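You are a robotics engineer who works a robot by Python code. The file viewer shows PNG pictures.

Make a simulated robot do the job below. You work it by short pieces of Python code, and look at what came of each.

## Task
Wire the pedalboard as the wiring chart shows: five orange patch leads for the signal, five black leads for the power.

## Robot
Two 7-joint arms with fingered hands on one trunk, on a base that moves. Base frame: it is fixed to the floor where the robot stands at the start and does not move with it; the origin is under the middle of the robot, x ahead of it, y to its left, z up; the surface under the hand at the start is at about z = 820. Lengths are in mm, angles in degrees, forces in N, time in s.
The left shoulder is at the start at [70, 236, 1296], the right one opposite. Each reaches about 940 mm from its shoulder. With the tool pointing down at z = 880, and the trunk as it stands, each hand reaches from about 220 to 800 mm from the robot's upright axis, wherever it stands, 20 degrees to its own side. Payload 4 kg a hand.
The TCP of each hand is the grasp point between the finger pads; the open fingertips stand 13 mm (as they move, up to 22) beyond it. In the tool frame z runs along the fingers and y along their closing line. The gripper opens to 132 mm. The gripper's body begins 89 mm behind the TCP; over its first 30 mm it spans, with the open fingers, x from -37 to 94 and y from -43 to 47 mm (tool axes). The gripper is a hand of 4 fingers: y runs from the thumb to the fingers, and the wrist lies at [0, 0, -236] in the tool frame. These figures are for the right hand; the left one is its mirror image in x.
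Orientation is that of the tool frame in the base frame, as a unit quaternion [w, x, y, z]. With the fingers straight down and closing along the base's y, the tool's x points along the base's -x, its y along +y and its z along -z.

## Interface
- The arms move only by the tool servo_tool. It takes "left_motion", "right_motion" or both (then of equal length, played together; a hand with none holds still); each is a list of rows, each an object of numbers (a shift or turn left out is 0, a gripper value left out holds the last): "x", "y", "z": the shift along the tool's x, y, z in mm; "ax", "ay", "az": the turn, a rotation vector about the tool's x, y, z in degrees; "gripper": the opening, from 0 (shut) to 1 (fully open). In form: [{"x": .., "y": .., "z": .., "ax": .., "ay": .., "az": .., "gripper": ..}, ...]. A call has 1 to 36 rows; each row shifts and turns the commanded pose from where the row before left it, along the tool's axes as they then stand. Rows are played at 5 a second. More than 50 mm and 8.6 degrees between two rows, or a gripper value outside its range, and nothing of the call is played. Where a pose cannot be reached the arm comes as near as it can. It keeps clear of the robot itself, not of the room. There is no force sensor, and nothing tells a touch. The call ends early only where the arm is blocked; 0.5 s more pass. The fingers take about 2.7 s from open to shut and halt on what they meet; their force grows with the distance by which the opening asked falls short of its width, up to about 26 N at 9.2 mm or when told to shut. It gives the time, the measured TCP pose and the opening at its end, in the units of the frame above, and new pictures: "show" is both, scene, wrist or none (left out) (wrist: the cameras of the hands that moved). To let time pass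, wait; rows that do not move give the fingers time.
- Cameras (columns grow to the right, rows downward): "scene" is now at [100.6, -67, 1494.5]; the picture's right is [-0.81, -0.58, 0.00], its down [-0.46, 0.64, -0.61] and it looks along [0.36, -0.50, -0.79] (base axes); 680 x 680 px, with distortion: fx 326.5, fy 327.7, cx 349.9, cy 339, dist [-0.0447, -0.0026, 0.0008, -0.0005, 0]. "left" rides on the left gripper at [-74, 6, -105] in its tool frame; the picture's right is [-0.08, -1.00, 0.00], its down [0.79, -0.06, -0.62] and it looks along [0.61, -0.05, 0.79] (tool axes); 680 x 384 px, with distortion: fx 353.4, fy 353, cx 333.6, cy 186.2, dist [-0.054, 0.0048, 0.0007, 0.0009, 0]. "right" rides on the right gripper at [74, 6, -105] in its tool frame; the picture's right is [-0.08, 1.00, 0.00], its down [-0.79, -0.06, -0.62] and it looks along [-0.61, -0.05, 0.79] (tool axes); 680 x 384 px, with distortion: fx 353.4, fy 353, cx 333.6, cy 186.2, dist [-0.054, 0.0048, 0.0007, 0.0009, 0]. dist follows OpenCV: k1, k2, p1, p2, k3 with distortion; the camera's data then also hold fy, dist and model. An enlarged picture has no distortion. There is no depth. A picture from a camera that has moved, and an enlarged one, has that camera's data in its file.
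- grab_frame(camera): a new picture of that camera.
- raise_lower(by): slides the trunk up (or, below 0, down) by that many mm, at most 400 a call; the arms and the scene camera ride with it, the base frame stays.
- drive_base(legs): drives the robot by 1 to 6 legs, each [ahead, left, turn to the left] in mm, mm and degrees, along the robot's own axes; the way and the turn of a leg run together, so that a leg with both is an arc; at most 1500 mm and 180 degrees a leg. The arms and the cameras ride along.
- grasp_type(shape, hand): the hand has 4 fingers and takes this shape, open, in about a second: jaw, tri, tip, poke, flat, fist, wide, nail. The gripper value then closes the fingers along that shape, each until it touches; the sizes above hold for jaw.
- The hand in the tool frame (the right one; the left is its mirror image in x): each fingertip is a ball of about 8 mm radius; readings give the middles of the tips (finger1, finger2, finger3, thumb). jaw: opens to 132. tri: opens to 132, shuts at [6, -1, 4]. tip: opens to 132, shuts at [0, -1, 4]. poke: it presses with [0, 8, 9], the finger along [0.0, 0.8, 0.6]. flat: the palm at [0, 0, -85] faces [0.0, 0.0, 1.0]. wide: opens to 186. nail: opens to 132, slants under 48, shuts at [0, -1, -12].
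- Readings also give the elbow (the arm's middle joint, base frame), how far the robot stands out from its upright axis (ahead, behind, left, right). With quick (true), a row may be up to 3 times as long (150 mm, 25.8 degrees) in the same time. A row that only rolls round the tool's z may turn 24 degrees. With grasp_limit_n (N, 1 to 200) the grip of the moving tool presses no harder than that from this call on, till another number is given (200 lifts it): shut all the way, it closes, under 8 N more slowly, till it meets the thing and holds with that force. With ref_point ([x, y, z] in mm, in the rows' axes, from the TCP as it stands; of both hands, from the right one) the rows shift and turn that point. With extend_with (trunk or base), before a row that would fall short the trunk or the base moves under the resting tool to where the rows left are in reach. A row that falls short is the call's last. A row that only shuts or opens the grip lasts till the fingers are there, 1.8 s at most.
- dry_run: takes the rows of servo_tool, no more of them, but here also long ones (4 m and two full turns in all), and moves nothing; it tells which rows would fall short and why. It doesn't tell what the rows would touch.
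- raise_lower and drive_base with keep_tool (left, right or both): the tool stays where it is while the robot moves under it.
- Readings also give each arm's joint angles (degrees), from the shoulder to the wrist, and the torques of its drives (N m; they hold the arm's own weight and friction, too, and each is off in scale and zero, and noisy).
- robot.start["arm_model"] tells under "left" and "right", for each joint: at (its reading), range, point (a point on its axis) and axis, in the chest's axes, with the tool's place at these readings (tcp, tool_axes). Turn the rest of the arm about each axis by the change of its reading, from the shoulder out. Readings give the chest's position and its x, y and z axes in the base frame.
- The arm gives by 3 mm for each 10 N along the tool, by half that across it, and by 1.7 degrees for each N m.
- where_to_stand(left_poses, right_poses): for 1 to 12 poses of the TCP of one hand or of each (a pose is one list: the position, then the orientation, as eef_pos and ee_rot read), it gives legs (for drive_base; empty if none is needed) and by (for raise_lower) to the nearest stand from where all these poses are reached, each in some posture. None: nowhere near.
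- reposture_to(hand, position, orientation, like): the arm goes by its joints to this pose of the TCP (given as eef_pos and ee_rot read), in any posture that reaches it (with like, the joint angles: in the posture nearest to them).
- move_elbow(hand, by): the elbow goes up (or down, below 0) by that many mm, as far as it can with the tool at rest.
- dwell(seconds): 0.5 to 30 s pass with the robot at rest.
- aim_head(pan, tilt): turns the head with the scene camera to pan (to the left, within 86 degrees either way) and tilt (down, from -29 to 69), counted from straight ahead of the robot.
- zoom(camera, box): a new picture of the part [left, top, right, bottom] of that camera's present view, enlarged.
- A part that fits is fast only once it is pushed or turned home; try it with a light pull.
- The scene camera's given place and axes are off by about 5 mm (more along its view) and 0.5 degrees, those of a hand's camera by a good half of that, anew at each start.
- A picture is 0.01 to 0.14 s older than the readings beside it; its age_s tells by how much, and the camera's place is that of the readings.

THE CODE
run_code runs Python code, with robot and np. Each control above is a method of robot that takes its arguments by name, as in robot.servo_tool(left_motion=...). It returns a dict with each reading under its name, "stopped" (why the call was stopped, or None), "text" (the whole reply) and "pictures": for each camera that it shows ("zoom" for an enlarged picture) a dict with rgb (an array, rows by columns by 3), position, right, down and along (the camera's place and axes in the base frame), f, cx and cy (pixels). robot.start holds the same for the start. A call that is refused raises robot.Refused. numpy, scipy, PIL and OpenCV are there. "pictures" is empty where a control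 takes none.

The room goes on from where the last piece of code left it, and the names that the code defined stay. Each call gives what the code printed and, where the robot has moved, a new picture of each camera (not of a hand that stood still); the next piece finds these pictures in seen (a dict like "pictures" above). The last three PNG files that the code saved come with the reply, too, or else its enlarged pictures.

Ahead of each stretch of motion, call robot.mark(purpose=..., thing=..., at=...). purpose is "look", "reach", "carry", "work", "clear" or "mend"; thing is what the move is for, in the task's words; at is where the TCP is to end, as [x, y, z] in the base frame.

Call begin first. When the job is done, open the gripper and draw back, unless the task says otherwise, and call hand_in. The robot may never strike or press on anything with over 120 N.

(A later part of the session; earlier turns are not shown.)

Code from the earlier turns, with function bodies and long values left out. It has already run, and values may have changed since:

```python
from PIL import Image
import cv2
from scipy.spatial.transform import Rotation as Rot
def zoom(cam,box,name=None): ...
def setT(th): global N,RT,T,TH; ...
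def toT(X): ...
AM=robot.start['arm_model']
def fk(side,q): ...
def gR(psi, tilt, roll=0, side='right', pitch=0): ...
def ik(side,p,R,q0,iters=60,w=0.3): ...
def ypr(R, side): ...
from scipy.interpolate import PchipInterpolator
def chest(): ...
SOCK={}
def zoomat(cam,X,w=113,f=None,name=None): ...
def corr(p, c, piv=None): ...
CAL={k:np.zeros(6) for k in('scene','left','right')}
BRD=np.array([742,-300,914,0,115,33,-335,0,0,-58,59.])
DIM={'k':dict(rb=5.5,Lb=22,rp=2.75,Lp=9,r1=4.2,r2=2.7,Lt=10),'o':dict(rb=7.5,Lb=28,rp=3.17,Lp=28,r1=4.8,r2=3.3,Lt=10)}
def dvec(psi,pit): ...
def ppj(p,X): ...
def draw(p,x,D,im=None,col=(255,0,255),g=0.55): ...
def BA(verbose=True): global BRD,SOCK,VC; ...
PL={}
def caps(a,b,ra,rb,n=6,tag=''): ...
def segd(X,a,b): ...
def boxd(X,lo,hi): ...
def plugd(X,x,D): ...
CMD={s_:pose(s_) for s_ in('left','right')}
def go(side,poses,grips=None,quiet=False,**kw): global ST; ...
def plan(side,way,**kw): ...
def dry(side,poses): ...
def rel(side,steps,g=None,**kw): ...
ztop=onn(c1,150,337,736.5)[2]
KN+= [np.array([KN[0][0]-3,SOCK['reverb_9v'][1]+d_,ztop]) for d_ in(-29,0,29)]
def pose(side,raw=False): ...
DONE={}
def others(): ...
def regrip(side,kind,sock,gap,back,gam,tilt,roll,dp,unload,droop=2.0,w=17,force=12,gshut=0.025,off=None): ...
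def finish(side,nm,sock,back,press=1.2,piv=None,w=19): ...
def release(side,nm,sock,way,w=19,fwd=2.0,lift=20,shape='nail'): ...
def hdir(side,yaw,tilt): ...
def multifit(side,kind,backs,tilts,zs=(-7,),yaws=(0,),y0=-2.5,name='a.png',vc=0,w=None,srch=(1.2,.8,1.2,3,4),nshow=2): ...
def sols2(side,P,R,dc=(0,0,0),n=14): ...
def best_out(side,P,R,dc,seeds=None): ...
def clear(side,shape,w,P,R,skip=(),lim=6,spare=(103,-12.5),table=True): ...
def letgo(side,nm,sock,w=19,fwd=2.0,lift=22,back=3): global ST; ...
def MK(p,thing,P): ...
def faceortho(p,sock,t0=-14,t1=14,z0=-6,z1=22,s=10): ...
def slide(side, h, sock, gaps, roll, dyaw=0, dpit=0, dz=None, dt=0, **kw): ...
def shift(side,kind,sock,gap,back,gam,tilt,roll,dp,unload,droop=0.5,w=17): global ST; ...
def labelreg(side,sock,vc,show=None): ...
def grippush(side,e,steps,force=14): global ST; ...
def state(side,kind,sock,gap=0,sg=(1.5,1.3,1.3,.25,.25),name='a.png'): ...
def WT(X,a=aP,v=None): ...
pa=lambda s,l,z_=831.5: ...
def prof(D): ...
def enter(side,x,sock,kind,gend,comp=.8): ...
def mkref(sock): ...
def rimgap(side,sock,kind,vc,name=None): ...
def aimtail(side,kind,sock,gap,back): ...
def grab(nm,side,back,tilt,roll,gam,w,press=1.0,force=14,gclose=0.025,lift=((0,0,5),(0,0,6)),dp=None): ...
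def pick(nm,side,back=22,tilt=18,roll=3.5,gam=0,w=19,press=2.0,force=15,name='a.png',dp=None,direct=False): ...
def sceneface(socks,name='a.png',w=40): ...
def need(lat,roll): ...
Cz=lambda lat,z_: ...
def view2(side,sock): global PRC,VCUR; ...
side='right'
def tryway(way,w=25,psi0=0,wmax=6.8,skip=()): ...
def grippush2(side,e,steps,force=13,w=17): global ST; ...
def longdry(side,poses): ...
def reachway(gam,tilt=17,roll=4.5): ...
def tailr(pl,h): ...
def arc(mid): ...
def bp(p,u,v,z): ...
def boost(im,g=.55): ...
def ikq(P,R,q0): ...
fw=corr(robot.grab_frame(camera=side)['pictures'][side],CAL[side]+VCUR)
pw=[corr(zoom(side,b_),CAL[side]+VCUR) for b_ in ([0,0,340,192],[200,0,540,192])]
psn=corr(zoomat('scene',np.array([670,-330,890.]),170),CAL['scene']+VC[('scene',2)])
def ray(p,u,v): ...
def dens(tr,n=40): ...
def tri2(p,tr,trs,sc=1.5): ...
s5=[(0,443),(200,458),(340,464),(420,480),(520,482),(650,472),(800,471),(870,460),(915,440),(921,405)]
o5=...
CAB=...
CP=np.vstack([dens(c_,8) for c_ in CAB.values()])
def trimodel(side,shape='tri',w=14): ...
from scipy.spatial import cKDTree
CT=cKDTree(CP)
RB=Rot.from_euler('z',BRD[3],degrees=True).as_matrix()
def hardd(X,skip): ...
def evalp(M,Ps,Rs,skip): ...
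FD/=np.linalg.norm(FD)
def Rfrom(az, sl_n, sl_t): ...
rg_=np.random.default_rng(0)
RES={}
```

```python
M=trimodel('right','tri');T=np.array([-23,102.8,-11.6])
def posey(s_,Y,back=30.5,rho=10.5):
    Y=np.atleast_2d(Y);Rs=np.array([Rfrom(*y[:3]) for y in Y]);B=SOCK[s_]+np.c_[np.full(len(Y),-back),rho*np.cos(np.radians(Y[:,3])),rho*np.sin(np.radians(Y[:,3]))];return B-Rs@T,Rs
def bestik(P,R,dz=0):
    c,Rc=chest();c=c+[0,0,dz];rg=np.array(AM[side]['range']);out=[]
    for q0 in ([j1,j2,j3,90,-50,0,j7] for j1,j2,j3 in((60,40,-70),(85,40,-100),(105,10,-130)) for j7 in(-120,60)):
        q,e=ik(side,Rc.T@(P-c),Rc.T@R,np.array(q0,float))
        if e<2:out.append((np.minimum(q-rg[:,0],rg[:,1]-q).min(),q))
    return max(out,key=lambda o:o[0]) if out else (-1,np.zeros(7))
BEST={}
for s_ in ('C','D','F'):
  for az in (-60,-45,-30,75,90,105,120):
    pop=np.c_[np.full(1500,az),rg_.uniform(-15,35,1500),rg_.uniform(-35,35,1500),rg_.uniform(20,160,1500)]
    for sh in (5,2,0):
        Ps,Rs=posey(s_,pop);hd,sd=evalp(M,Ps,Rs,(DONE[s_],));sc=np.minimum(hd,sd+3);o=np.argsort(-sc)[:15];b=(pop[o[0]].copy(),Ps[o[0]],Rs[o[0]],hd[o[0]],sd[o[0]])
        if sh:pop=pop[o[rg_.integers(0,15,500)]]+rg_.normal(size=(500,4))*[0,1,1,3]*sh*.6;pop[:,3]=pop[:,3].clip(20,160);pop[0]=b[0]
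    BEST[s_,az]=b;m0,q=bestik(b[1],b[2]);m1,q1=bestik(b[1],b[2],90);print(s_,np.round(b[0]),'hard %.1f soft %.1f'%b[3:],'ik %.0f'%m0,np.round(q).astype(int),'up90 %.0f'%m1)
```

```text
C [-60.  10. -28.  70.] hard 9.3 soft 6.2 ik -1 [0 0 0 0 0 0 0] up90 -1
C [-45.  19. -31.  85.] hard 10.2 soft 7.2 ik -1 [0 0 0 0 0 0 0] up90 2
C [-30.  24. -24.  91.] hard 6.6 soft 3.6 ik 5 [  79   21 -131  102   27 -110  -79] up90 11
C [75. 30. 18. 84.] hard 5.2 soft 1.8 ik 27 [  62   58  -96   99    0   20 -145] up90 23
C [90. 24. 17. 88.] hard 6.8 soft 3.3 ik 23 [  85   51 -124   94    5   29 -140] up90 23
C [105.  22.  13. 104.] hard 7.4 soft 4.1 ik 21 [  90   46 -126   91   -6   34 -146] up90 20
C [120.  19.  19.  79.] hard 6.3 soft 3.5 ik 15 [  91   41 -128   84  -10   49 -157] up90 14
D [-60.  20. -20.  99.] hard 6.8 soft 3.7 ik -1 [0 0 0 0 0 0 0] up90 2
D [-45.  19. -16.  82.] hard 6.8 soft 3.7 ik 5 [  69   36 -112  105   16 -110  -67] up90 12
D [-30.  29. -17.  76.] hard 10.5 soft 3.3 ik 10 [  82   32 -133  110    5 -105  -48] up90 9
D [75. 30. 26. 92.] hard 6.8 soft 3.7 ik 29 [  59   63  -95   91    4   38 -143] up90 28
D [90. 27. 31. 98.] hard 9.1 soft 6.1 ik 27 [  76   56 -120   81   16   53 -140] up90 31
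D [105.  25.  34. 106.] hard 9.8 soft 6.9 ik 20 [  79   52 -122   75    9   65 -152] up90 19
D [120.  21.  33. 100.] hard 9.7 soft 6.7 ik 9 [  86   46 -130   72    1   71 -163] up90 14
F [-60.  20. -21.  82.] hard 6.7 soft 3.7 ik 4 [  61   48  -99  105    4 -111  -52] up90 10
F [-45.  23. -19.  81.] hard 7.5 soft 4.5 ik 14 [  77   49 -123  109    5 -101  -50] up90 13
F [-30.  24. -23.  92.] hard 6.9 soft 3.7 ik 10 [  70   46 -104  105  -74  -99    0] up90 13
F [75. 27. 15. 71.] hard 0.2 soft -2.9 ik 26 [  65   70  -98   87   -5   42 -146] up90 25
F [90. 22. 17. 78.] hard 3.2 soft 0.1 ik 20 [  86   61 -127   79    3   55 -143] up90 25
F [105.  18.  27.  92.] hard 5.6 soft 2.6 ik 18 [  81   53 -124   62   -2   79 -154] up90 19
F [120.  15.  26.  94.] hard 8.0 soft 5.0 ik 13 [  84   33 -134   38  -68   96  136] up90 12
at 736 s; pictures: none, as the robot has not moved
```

```python
def plan2(keys,start,psi0,wmax=7.8,T=T):
    # keys: (tip position, (psi,tilt,roll), speed); the straight finger's tip follows a smooth path
    P0,R0=start;a0=list(ypr(R0,side));a0[0]+=360*round((psi0-a0[0])/360)
    K=np.array([list(P0+R0@T)+a0]+[list(k[0])+list(k[1]) for k in keys],float);sp=np.array([k[2] for k in keys],float)
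    seg=[max(np.linalg.norm(K[i+1,:3]-K[i,:3])/sp[i],np.linalg.norm(K[i+1,3:]-K[i,3:])/wmax,1e-3) for i in range(len(keys))];s=np.r_[0,np.cumsum(seg)]
    f=PchipInterpolator(s,K) if len(keys)>1 else (lambda u:K[0]+np.outer(np.atleast_1d(u)/s[-1],K[1]-K[0]))
    def ps(Q): Rs=np.array([gR(*k[3:],side) for k in Q]);return Q[:,:3]-Rs@T,Rs
    ss=np.linspace(0,s[-1],500);Q=f(ss);Ps,Rs=ps(Q);an=np.degrees((Rot.from_matrix(Rs[:-1]).inv()*Rot.from_matrix(Rs[1:])).magnitude())
    spd=sp[np.clip(np.searchsorted(s,ss[1:]-1e-9)-1,0,len(sp)-1)]
    c=np.r_[0,np.cumsum(np.maximum.reduce([np.linalg.norm(np.diff(Q[:,:3],axis=0),axis=1)/spd,np.linalg.norm(np.diff(Ps,axis=0),axis=1)/45,an/wmax])+1e-9)]
    L=c[-1];n=int(np.ceil(L+(1 if L>3 else 0)));w=np.ones(n)
    if L>3:w[0]=w[-1]=.5
    return list(zip(*ps(f(np.interp(np.cumsum(w)/w.sum()*L,c,ss)))))
def ang(y): a_=np.array(ypr(Rfrom(*y[:3]),side));a_[0]%=360;return a_
for y_ in ((95,20,10),(100,22,14),(103,25,30),(110,17,26)):print(y_,np.round(ang(y_),1))
yI=(95,20,10);RI=Rfrom(*yI);aI=ang(yI);BI=SOCK['delay_in']+[-34.5,0,11.5];print(bestik(BI-RI@T,RI),BI-RI@T)
st0=(np.array([676,-222,1004.]),gR(4,12,12,side))
keys=[([590,-110,1020],(70,6,0),40),([600,-130,1000],(140,8,-25),40),(BI-55*RI@FD+[-8,0,0],aI+[-5,0,4],25),(BI-16*RI@FD+[-3,0,0],aI,10)]
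pl=plan2(keys,st0,0);hd,sd=evalp(M,np.array([p for p,_ in pl]),np.array([r for _,r in pl]),());print(len(pl),np.round(hd),np.round(sd))
print([np.round(p).astype(int).tolist() for p,_ in pl[::3]])
print(longdry(side,([st0]+pl)[::-2][::-1]))
```

```text
(95, 20, 10) [211.2 -32.9 -49.4]
(100, 22, 14) [220.7 -38.1 -49.1]
(103, 25, 30) [244.6 -57.5 -53.3]
(110, 17, 26) [240.9 -46.5 -55.3]
(np.float64(38.41989660482696), array([  76.66,   24.33,  -93.69,   90.38,  -26.38,    5.87, -133.58])) [ 692.13   35.69 1012.54]
32 [70. 70. 70. 69. 69. 69. 69. 67. 63. 59. 59. 60. 61. 65. 67. 67. 70. 73. 77. 78. 82. 88. 96. 90. 83. 74. 60. 50. 40. 31. 21. 16.] [61. 61. 61. 62. 63. 64. 65. 67. 67. 65. 66. 68. 70. 73. 76. 79. 81. 83. 85. 89. 90. 86. 82. 78. 75. 75. 78. 74. 69. 65. 60. 58.]
[[674, -221, 1004], [666, -212, 1003], [667, -191, 1004], [683, -160, 1007], [697, -128, 1013], [696, -98, 1021], [683, -71, 1029], [666, -34, 1039], [659, 8, 1053], [673, 33, 1055], [682, 33, 1032]]
every row is in reach
at 736 s; pictures: scene
```

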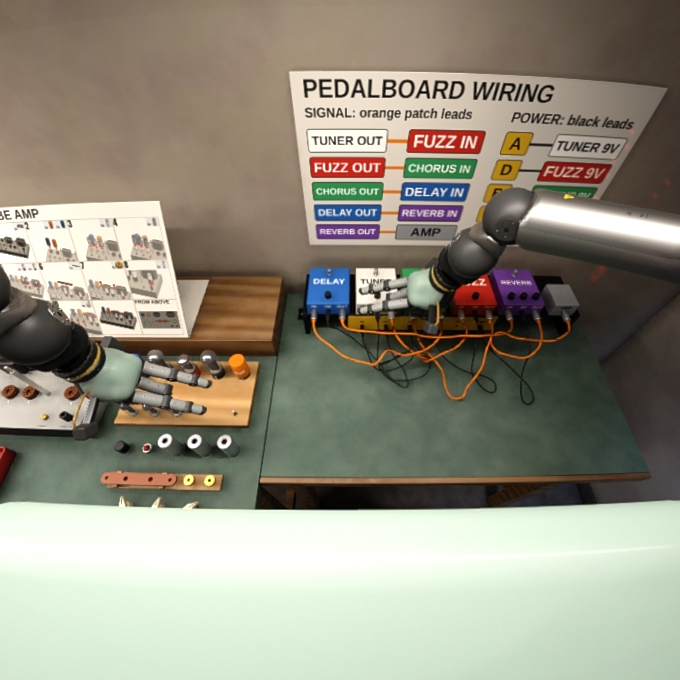

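```python
MK('mend','orange plug in DELAY IN, not quite home',BI-RI@T)
pl0=plan(side,[(st0[0],4,12,12,18)],psi0=0,wmax=5);go(side,pl0)
ST=robot.grasp_type(shape='tri',hand='right');print(ST['stopped'],ST['right_fingertips'],ST['right_gripper_width'])
pl=plan2(keys,CMD[side],0);d=dry(side,pl);print(d)
if 'every row' in d:
    go(side,pl,[16/132]*len(pl),grasp_limit_n=13);print(ST['right_fingertips'])
    Image.fromarray(zoomat('scene',SOCK['delay_in']+[-30,0,50],130)['rgb']).save('a.png')
```

```text
right t=736.9 [ 676.66 -226.61 1003.17] [ 3.63 12.48 12.22] err [ 0.66 -4.61 -0.83] w 19.1 q [96, 38, -100, 106, -66, -3, 65]
None [[22.9, 74.6, 5.0], [-0.5, 73.0, 6.9], [-23.0, 102.8, -11.6], [-0.4, -71.3, 4.9]] 131.0
every row is in reach
right t=744.5 [ 684.2    30.43 1027.26] [-149.18  -32.83  -49.53] err [ 0.47 -2.65 -0.1 ] w 15.7 q [95, 22, -119, 96, -6, 7, -118]
[[22.8, 16.7, 4.7], [0.0, 15.0, 5.4], [-23.3, 102.1, -12.0], [0.0, -18.9, 3.9]]
at 745 s; pictures: scene, right, a.png
```

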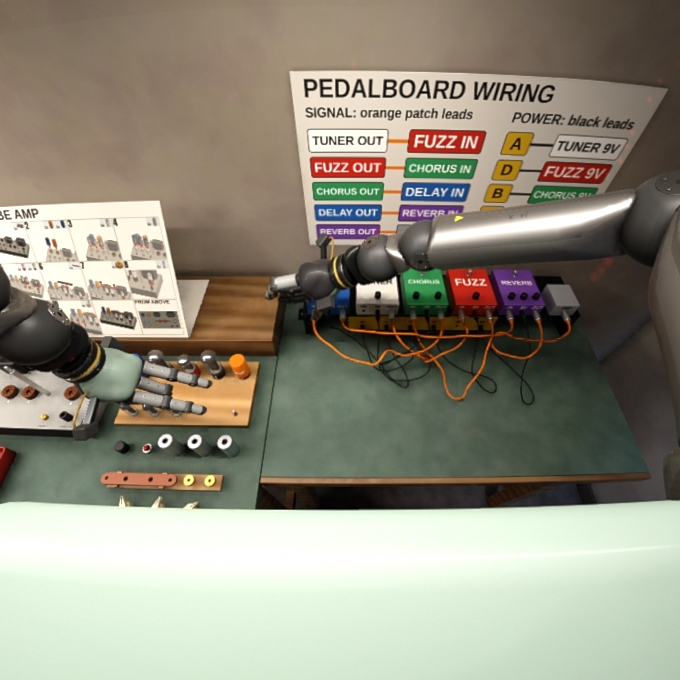

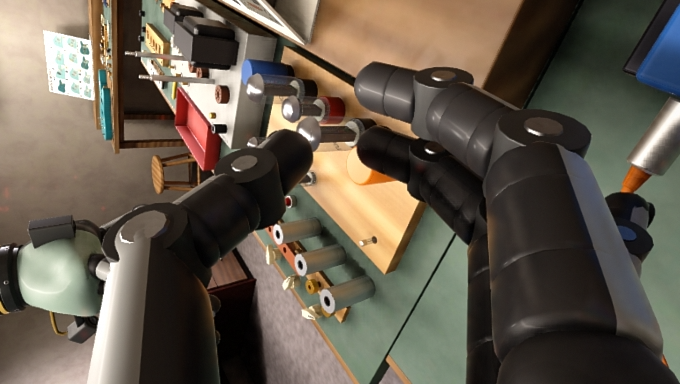

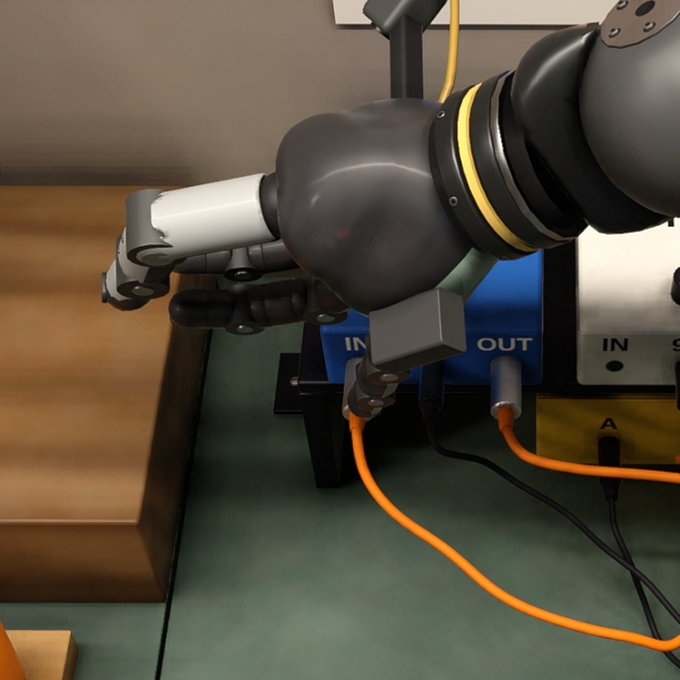

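```python
def tipnow():
    P,R=pose(side);return P+R@np.array(ST['right_fingertips'][2])
def ballview(s_,kind,name='a.png',w=40,cams=('scene','right'),g=.7):
    B=tipnow();ims=[];x0=np.r_[SOCK[s_]+[.5,0,0],BRD[3],0]
    for cam in cams:
        cal=CAL['scene']+VC[('scene',2)] if cam=='scene' else CAL[side]
        p=corr(zoomat(cam,(B+SOCK[s_]-[15,0,0])/2,w if cam=='scene' else 130),cal);p['rgb']=boost(p['rgb'],g);im=draw(p,x0,DIM[kind]).copy()
        u=ppj(p,B[None])[0];r_=7.8*p['f']/((B-toT(p['position']))@(RT.T@np.array(p['along'])));cv2.circle(im,(int(u[0]),int(u[1])),int(r_),(0,255,0),1)
        if im.shape[0]<680:im=np.vstack([im,np.zeros((680-im.shape[0],680,3),np.uint8)])
        ims.append(im)
    Image.fromarray(np.hstack(ims)).save(name);print('tip - socket',(B-SOCK[s_])@RB)
ballview('delay_in','o')
```

```text
tip - socket [-43.47  -5.47  26.78]
at 745 s; pictures: a.png
```

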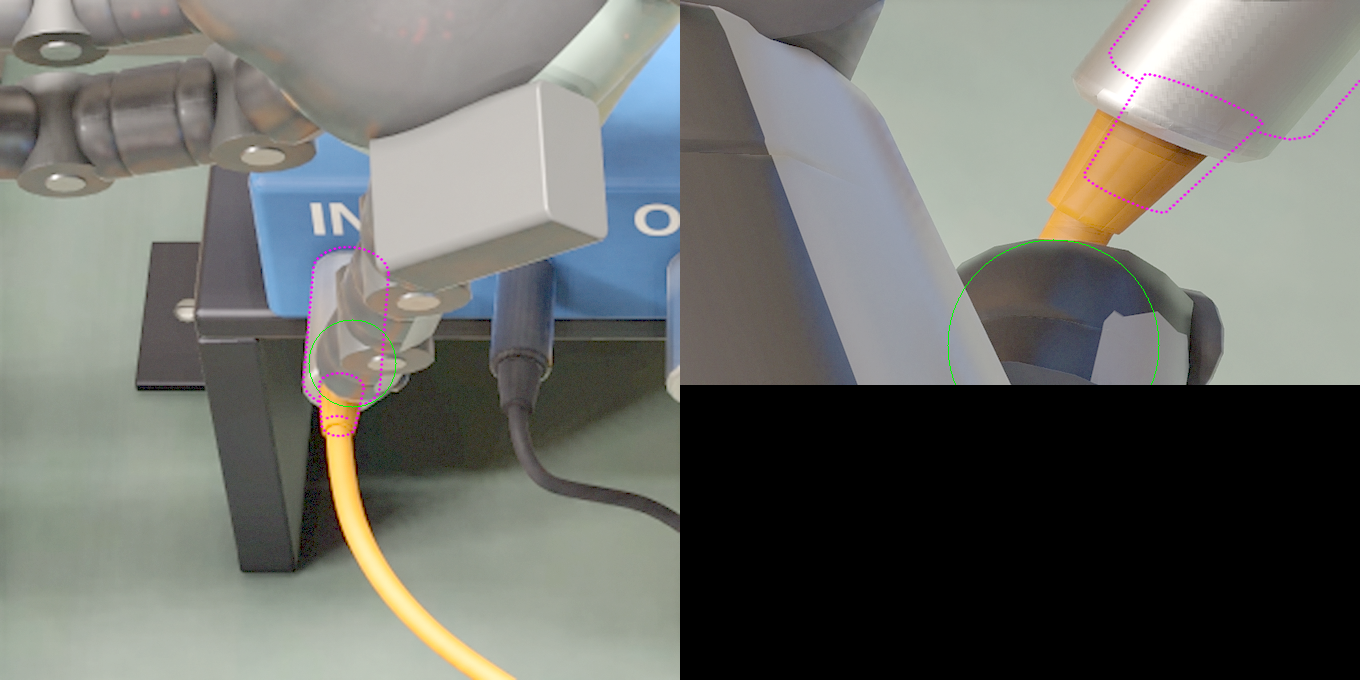

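```python
s_='delay_in';B=tipnow();cs=CAL['scene']+VC[('scene',2)]
pS=corr(zoomat('scene',(B+SOCK[s_]-[15,0,0])/2,40),cs);pW=corr(zoomat(side,(B+SOCK[s_]-[15,0,0])/2,130),CAL[side])
def J(p,X): u=ppj(p,X[None])[0];return np.stack([ppj(p,(X+e_)[None])[0]-u for e_ in np.eye(3)],1)
Xp=SOCK[s_]-[32,0,0];JW=J(pW,Xp);JS=J(pS,B);JB=J(pW,B);print(JW,JS,toT(pW['position']))
# unknowns: hand offset d, fingertip offset in the hand e (small)
A_=np.block([[-JW,np.zeros((2,3))],[np.zeros((2,3)),JB],[JS*2.5,JS*2.5],[np.eye(3)*2,np.zeros((3,3))],[np.zeros((3,3)),np.eye(3)*10]])
b_=np.r_[np.array([-46,28])-JW@[-1.2,0,0],[10,2],np.array([1.5,2])*2.5,np.zeros(6)]
sol=np.linalg.lstsq(A_,b_,rcond=None)[0];print(sol,A_@sol-b_,'true tip - socket',B+sol[:3]+sol[3:]-SOCK[s_])
p2=corr(zoomat('scene',B,16),cs);im=boost(p2['rgb'],.7).copy();u=ppj(p2,B[None])[0];r_=7.8*p2['f']/np.linalg.norm(B-toT(p2['position']));cv2.circle(im,(int(u[0]),int(u[1])),int(r_),(0,255,0),1);Image.fromarray(im).save('a.png')
```

```text
[[  8.55 -13.83  -2.84]
 [-10.49  -6.19   0.98]] [[ 0.33 -5.69 -0.49]
 [-4.46  0.01 -3.55]] [ 734.82  -52.51 1103.31]
[ 1.8  -0.4  -2.79  0.14 -0.09 -0.14] [ 6.98  3.74 -6.86 -3.17  8.3  -0.58  3.6  -0.79 -5.59  1.45 -0.88 -1.4 ] true tip - socket [-41.56  -5.69  23.85]
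at 745 s; pictures: a.png
```

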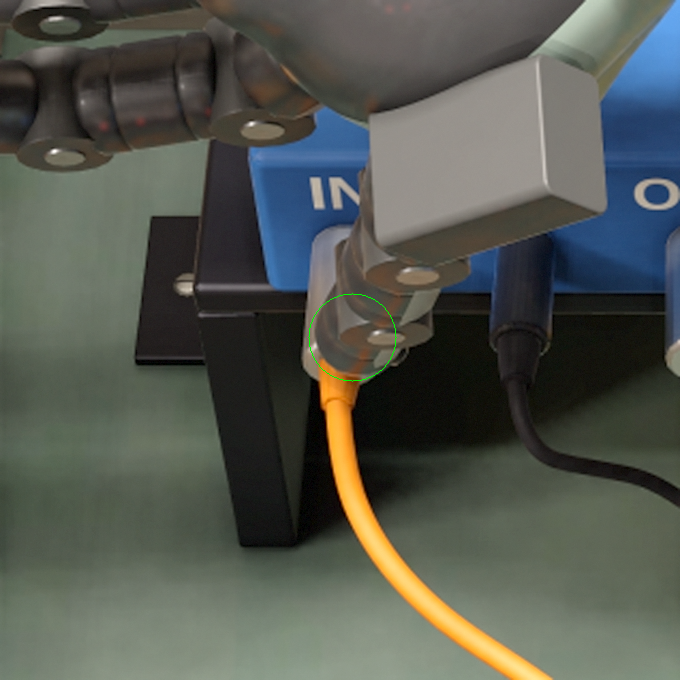

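```python
DEL=np.array([1.8,-1.0,-1.9])
def totip(s_,target,fr=(.3,.7,1.0),mid=(0,0,0)):
    e=SOCK[s_]+RB@np.array(target,float)-(tipnow()+DEL);f0=np.r_[0,fr];m=np.array(mid,float)
    rel(side,[e*(f0[i+1]-f0[i])+m*(np.sin(np.pi*f0[i+1])-np.sin(np.pi*f0[i])) for i in range(len(fr))])
totip('delay_in',(-38.5,0.3,11.3),fr=(.25,.6,.87,1.0),mid=(-.5,1,0))
ballview('delay_in','o');tq0=np.array(ST['right_joint torques']);print(ST['right_fingertips'])
```

```text
right t=745.8 [ 690.52   36.69 1014.83] [-149.19  -32.84  -49.4 ] err [ 3.58 -3.13  1.04] w 15.7 q [93, 21, -119, 93, -5, 8, -118]
tip - socket [-37.1    0.67  14.49]
[[22.8, 16.7, 4.7], [0.0, 15.0, 5.4], [-23.3, 102.1, -12.0], [0.0, -18.9, 3.9]]
at 746 s; pictures: scene, right, a.png
```

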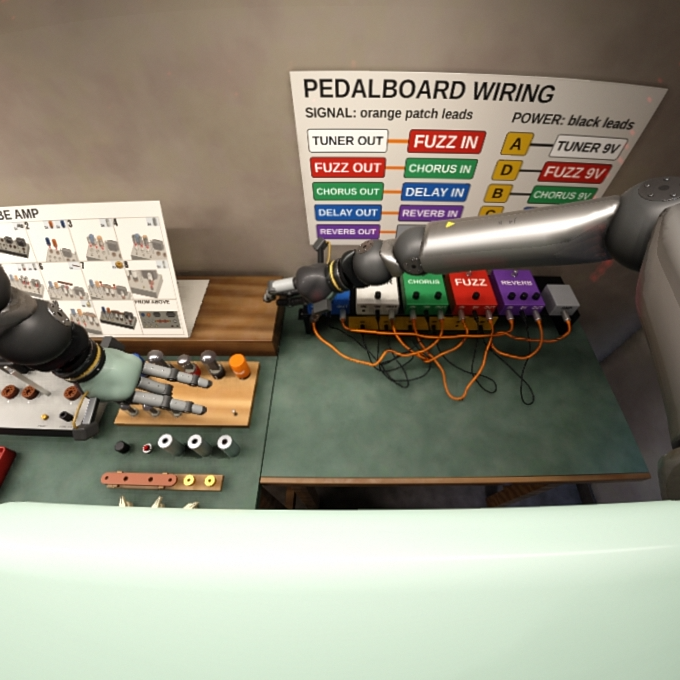

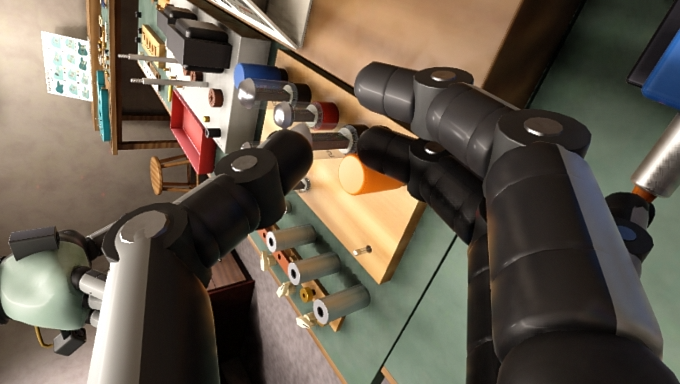

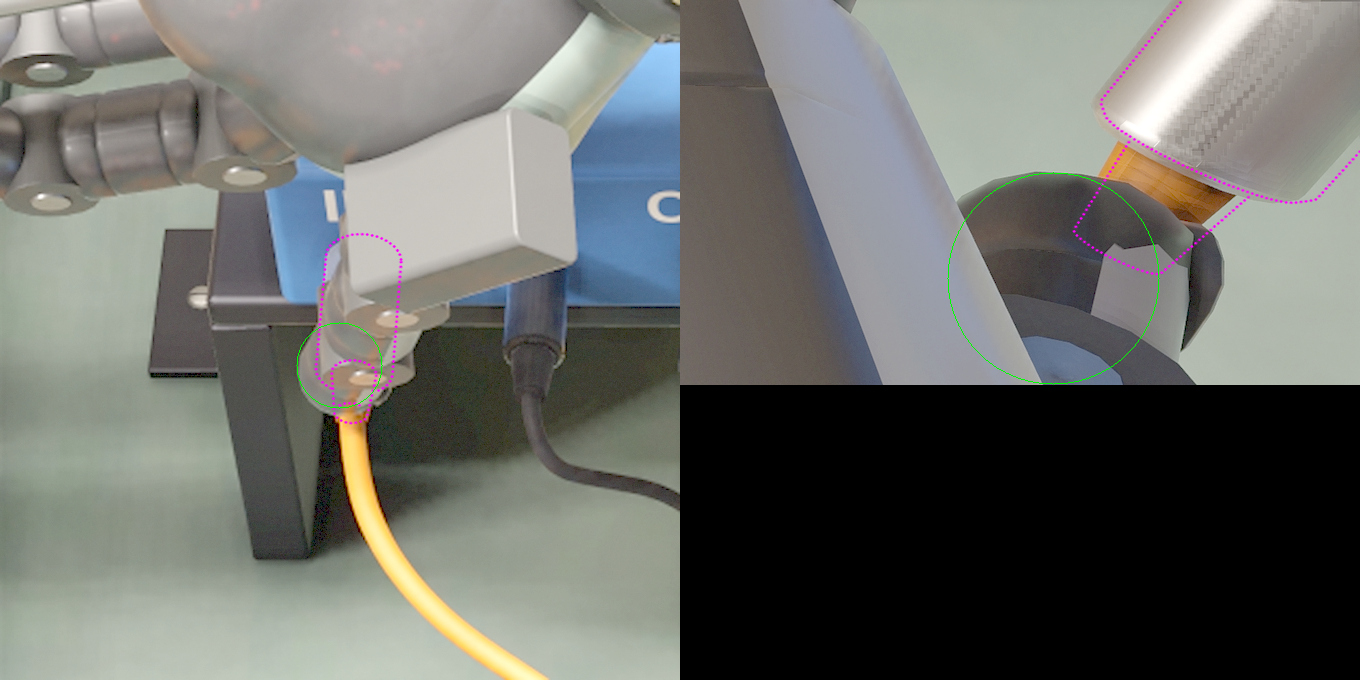

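```python
def wz(s_,pt=(-15,0,0),w=150):
    return zoomat(side,SOCK[s_]+np.array(pt,float),w)['rgb']
z0=wz('delay_in',(-12,0,0))
MK('work','orange plug in DELAY IN (press home)',CMD[side][0]+[11,0,-3])
rel(side,[(1.5,0,-1.6),(2.2,0,-.9),(2.5,0,-.3),(2.5,0,-.2),(2.2,0,-.1)]);print('push',np.array(ST[side+'_joint torques'])-tq0,ST['right_fingertips'][2])
ballview('delay_in','o');z1=wz('delay_in',(-12,0,0));Image.fromarray(np.hstack([z0,z1])).save('b.png')
```

```text
right t=747.3 [ 698.95   37.55 1012.43] [-149.72  -32.26  -49.15] err [ 1.11 -2.27  1.74] w 15.7 q [93, 20, -119, 91, -6, 9, -118]
push [-0.08 -0.19 -0.97 -1.19 -0.19 -0.22 -0.21] [-23.3, 102.4, -12.5]
tip - socket [-29.04   0.43  12.59]
at 747 s; pictures: scene, right, a.png, b.png
```

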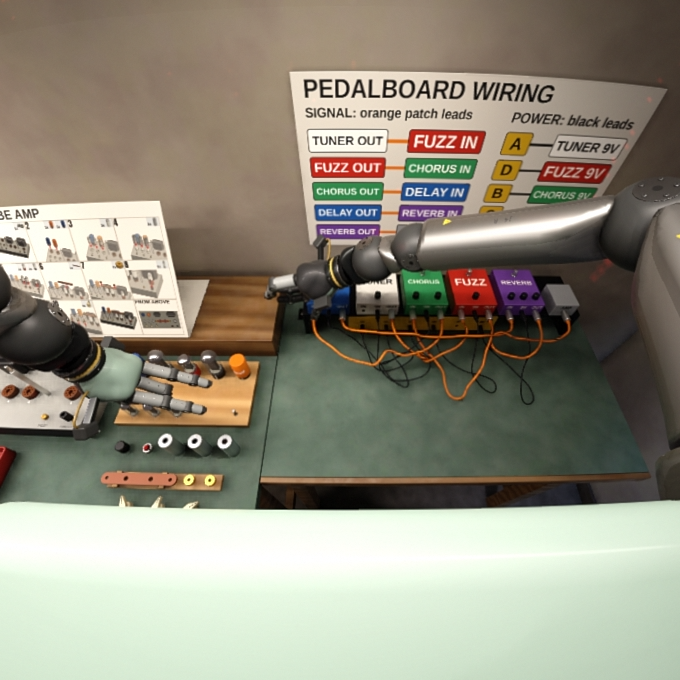

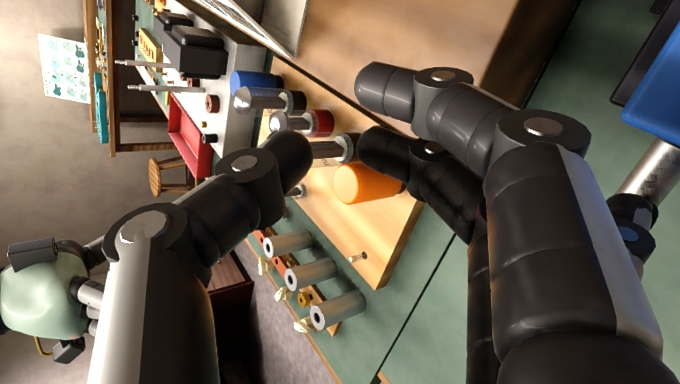

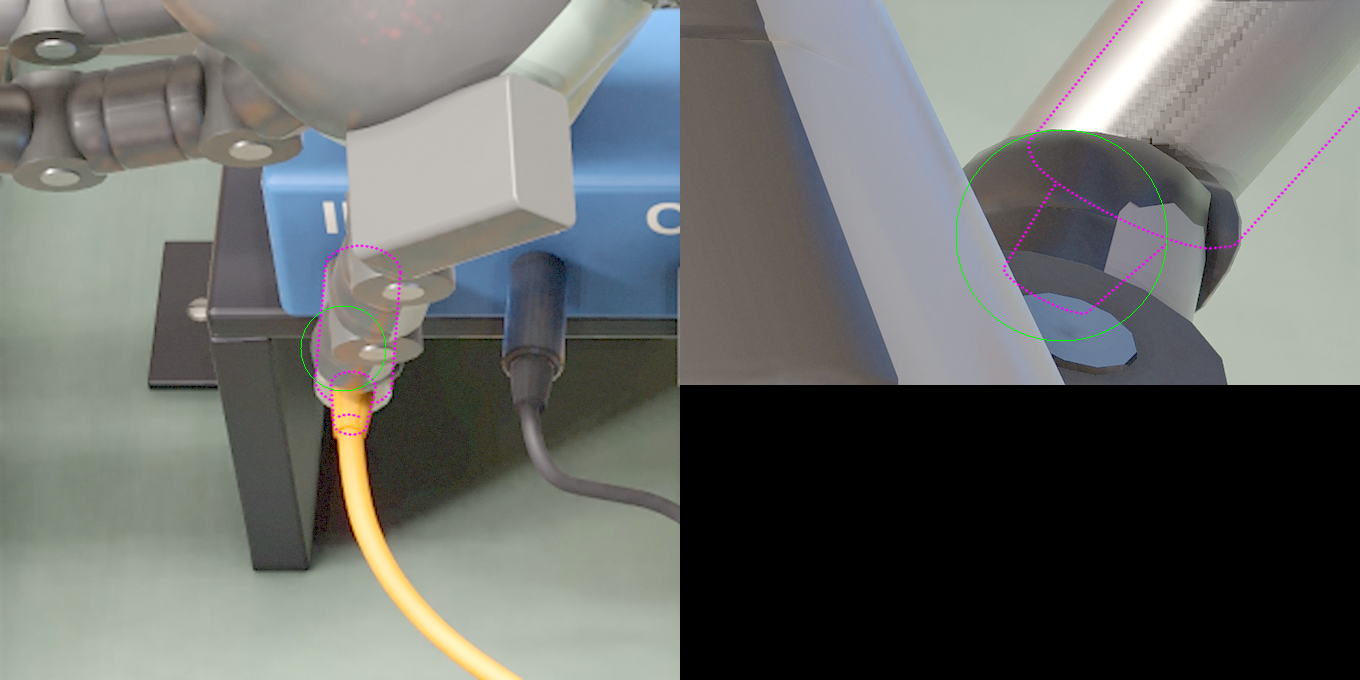

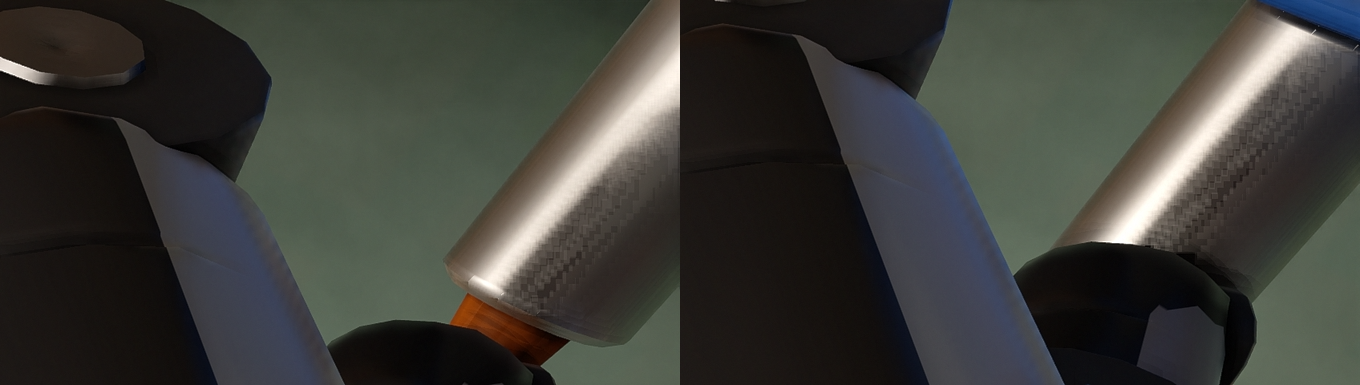

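```python
MK('work','orange plug in DELAY IN (press home)',CMD[side][0]+[2,0,-5.5])
rel(side,[(-4,0,.5),(-4.5,0,-.5),(-1.5,0,-2.4),(1,0,-2.2),(2.8,0,-.3),(2.8,0,-.3),(2.6,0,-.3),(2.2,0,-.2)]);print('push',np.array(ST[side+'_joint torques'])-tq0,ST['right_fingertips'][2])
ballview('delay_in','o');z2=wz('delay_in',(-12,0,0));Image.fromarray(np.hstack([z1,z2])).save('b.png')
```

```text
right t=749.4 [ 694.71   36.02 1008.67] [-152.47  -29.89  -49.32] err [-4.53 -3.8   3.69] w 15.7 q [93, 19, -119, 91, -7, 9, -117]
push [ 1.18  2.5  -1.72 -6.73 -0.38 -2.32 -1.13] [-22.3, 101.0, -12.8]
tip - socket [-35.92  -1.48  10.92]
at 749 s; pictures: scene, right, a.png, b.png
```

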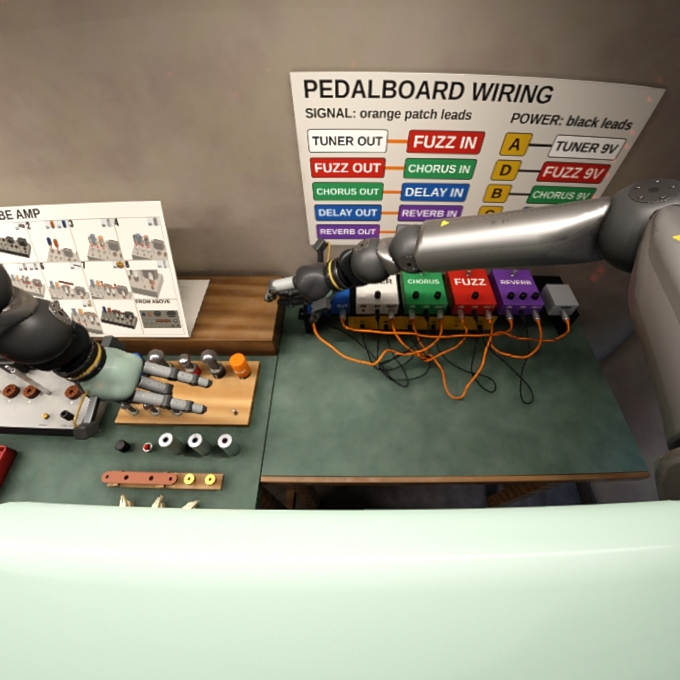

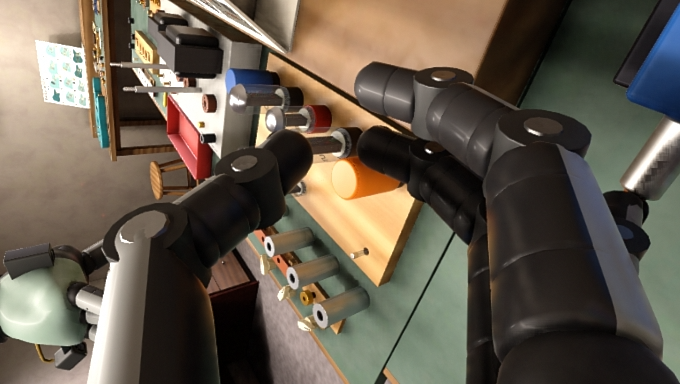

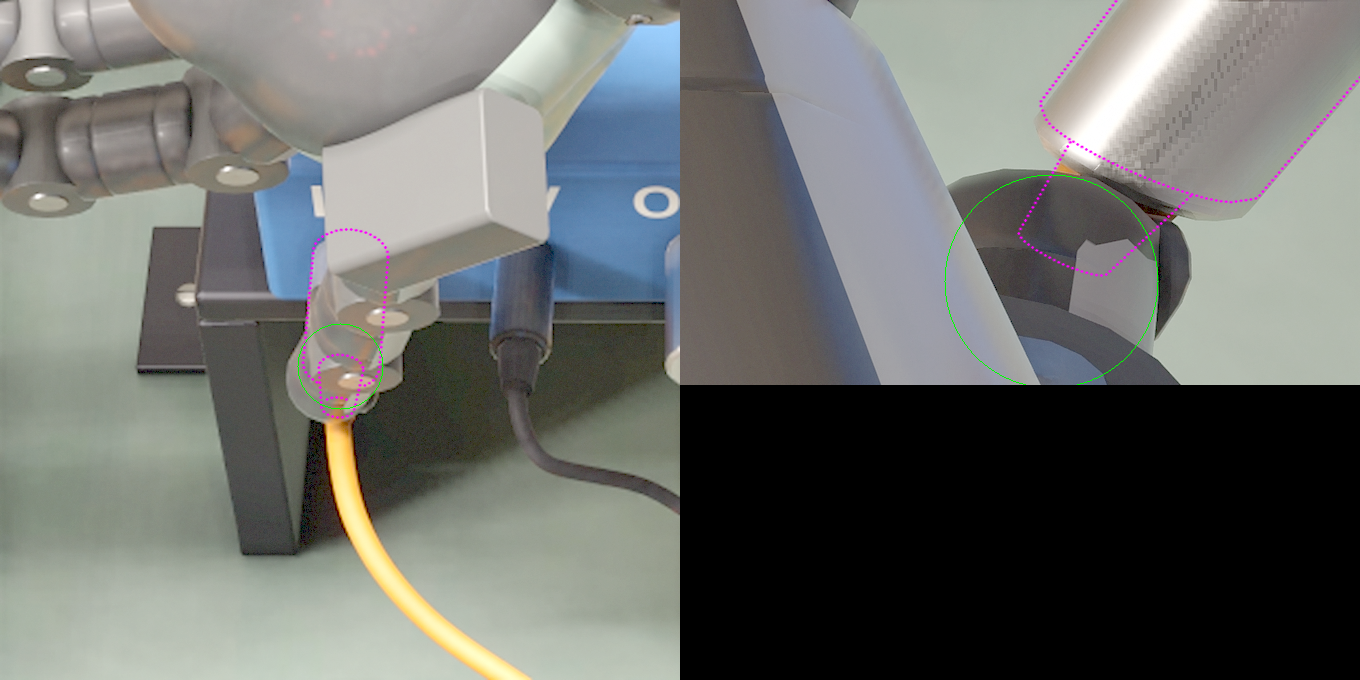

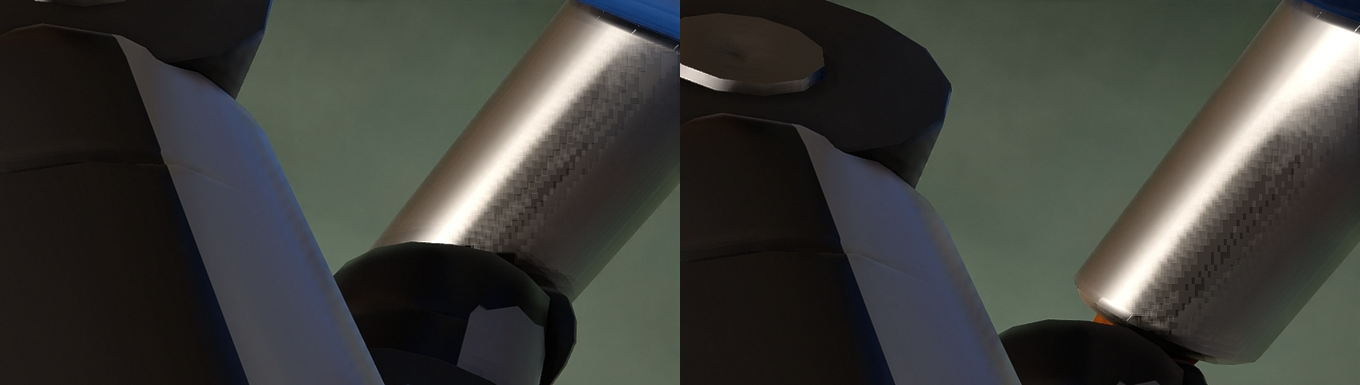

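```python
def tipforce(tq0):
    c,Rc=chest();q=np.array(ST['right_joint angles']);pc,_,Pj,Ax=fk(side,q);B=Rc.T@(tipnow()-c)
    Jv=np.cross(Ax,(B-Pj)/1000);dt=np.array(ST['right_joint torques'])-tq0;w=np.array([1/1.5,1/1.2,1/.8,1/.7,1/.25,1/.25,1/.08])
    F=np.linalg.lstsq(Jv*w[:,None],dt*w,rcond=None)[0];return Rc@F,dt-Jv@F
print(tipforce(tq0))
def topview(s_,name='a.png',kind='o'):
    p=corr(zoomat(side,SOCK[s_]+[-14,0,8],210),CAL[side]);ns=np.arange(8,-45,-1/12);ts=np.arange(24,-20,-1/12);TT,NN=np.meshgrid(ts,ns)
    X=SOCK[s_]+np.stack([NN,TT,0*TT],-1)@RB.T;U=ppj(p,X);im=boost(cv2.remap(p['rgb'],U[...,0].astype(np.float32),U[...,1].astype(np.float32),cv2.INTER_LINEAR),.7).copy()
    for n_ in (0,-DIM[kind]['Lb']):cv2.line(im,(0,int((8-n_)*12)),(60,int((8-n_)*12)),(0,255,0),1)
    print('cam',toT(p['position'])-SOCK[s_]);return im
t1=topview('delay_in');Image.fromarray(t1).save('a.png');sceneface(['delay_in','delay_9v','delay_out'],'b.png')
```

```text
(array([12.25,  0.87, -7.55]), array([ 0.4 , -0.78,  0.09, -0.68, -0.06,  0.2 , -0.01]))
cam [  7.63 -13.4  163.79]
at 749 s; pictures: a.png, b.png
```

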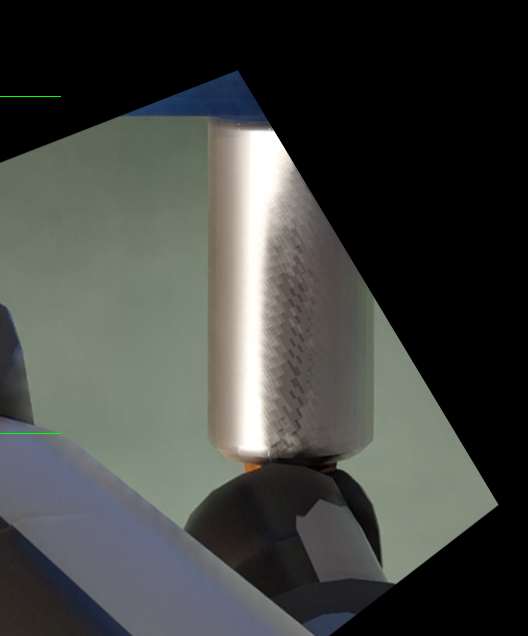

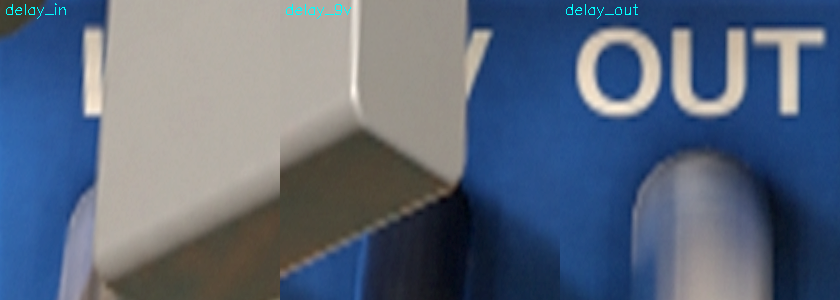

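```python
rel(side,[(.8,0,1.2),(.8,.9,1.0),(.7,-1.8,.3),(.5,1.8,0),(.3,-.9,0)]);print(tipforce(tq0),ST['right_fingertips'][2],(tipnow()-SOCK['delay_in'])@RB)
t2=topview('delay_in');Image.fromarray(np.hstack([t1,t2])).save('a.png')
```

```text
right t=750.9 [ 695.06   38.31 1010.09] [-152.91  -29.41  -50.2 ] err [-7.28 -1.51  2.6 ] w 15.7 q [92, 19, -118, 90, -6, 9, -116]
(array([14.57, -0.93, -3.89]), array([-0.23, -0.03, -0.09, -0.77,  0.02,  0.3 , -0.01])) [-22.5, 102.7, -12.8] [-36.28   0.67  10.11]
cam [  8.77 -12.   163.68]
at 751 s; pictures: scene, a.png
```

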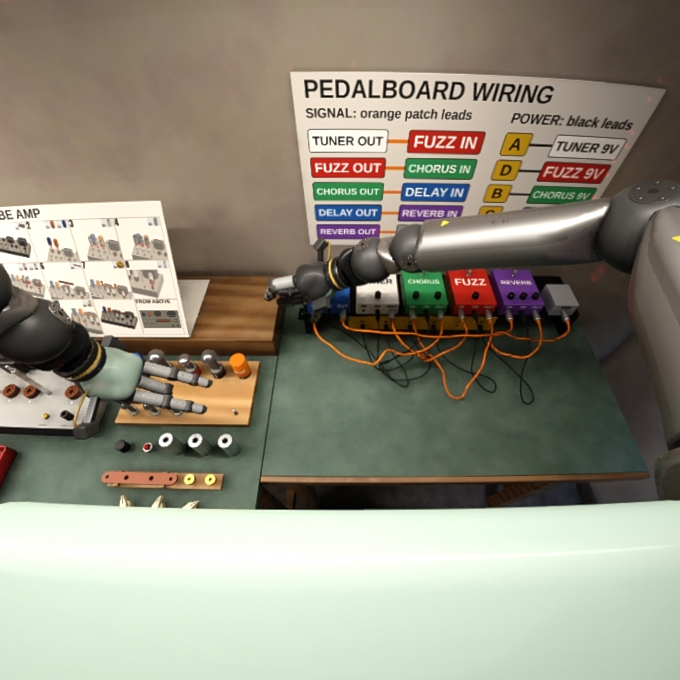

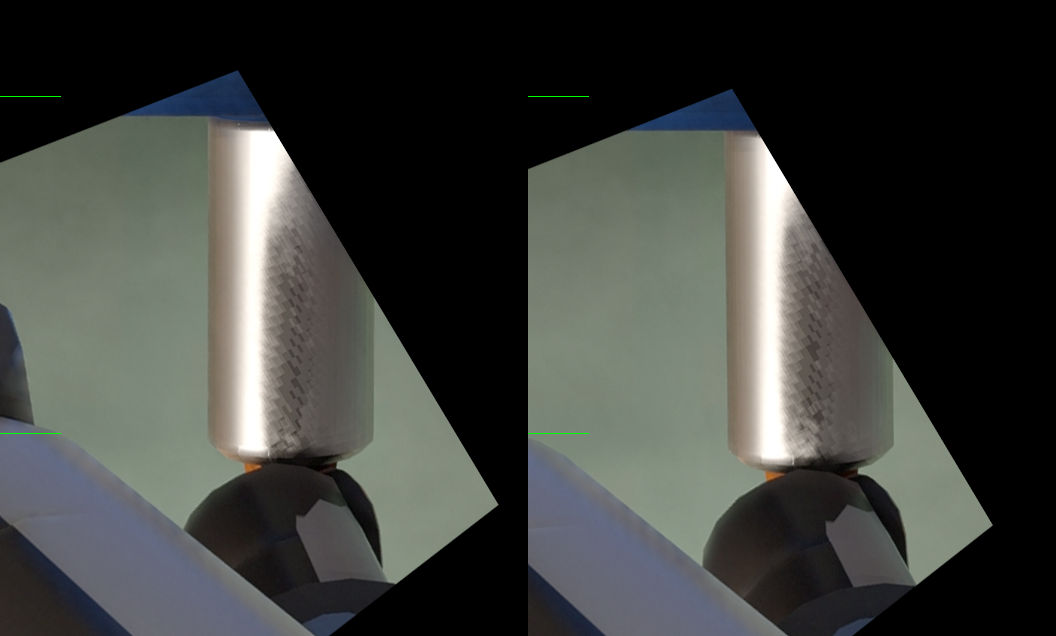

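```python
rel(side,[(1.2,.5,.2),(1.1,.6,.2),(.7,-1.4,0),(.3,.7,0)]);print(tipforce(tq0),ST['right_fingertips'][2],(tipnow()-SOCK['delay_in'])@RB)
t3=topview('delay_in');Image.fromarray(np.hstack([t1,t2,t3])).save('a.png')
```

```text
right t=752.2 [ 695.11   36.61 1008.99] [-153.6   -28.72  -50.19] err [-10.53  -3.61   1.1 ] w 15.7 q [92, 19, -118, 90, -7, 10, -116]
(array([16.45,  0.03, -4.02]), array([-0.03, -0.27, -0.05, -0.83, -0.04,  0.46, -0.05])) [-23.1, 101.6, -12.5] [-37.8  -0.5   9.7]
cam [  9.1  -13.59 162.51]
at 752 s; pictures: scene, a.png
```

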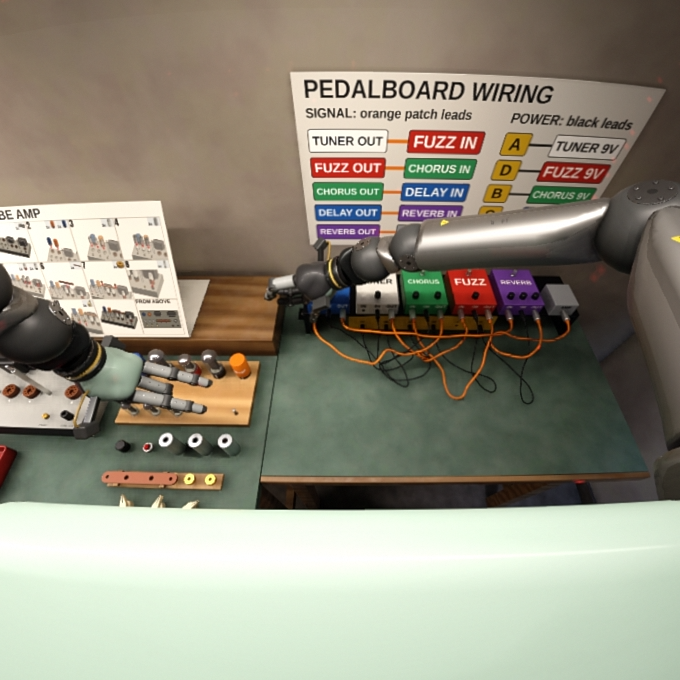

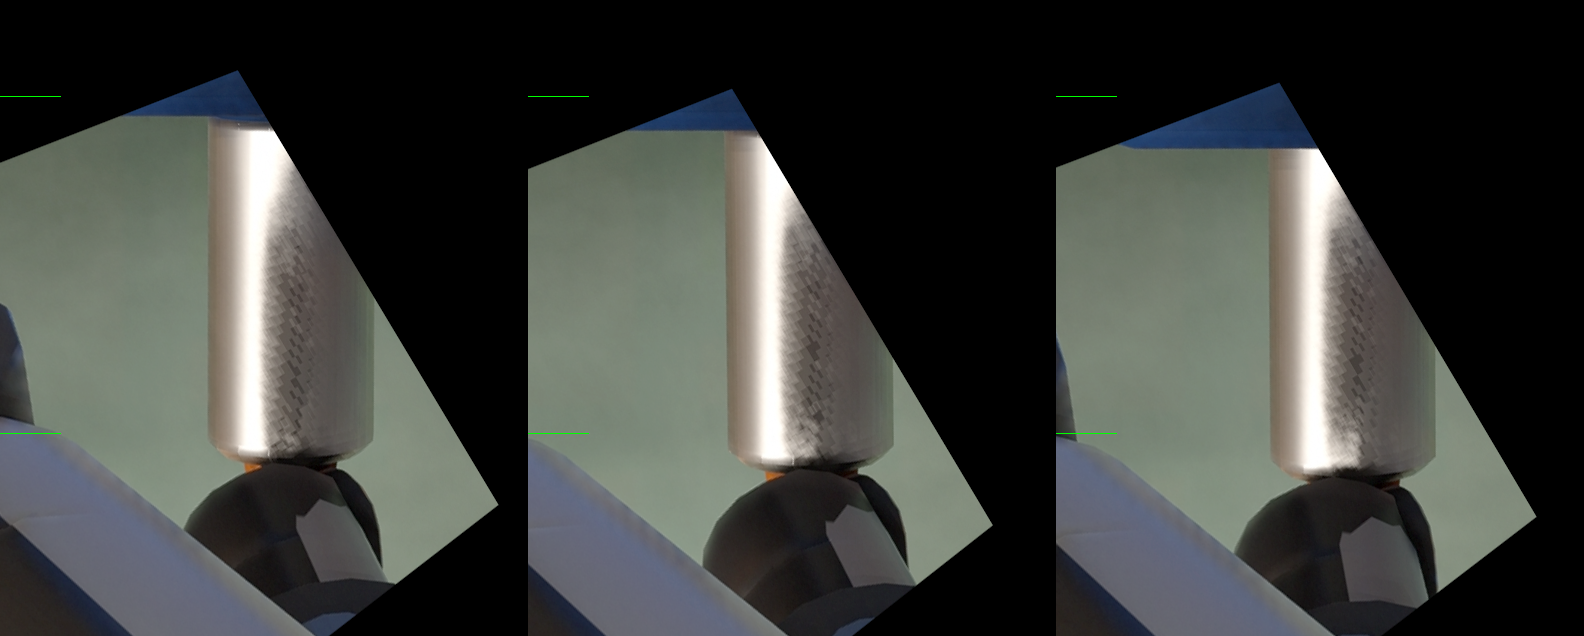

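```python
rel(side,[(.5,1.0,.5),(.3,-2.0,0),(.2,2.0,-.3),(0,-1.0,-.2)]);print(tipforce(tq0),ST['right_fingertips'][2],(tipnow()-SOCK['delay_in'])@RB)
t4=topview('delay_in');Image.fromarray(np.hstack([t2,t3,t4])).save('a.png')
```

```text
right t=753.5 [ 697.26   38.33 1008.57] [-153.9   -28.5   -50.27] err [-9.38 -1.89  0.68] w 15.7 q [92, 19, -118, 90, -7, 10, -116]
(array([17.67,  0.87, -4.93]), array([ 0.5 , -0.56, -0.35, -1.21, -0.  ,  0.54, -0.04])) [-22.5, 102.7, -12.1] [-35.11   0.98   8.36]
cam [ 11.26 -12.01 161.93]
at 753 s; pictures: scene, a.png
```

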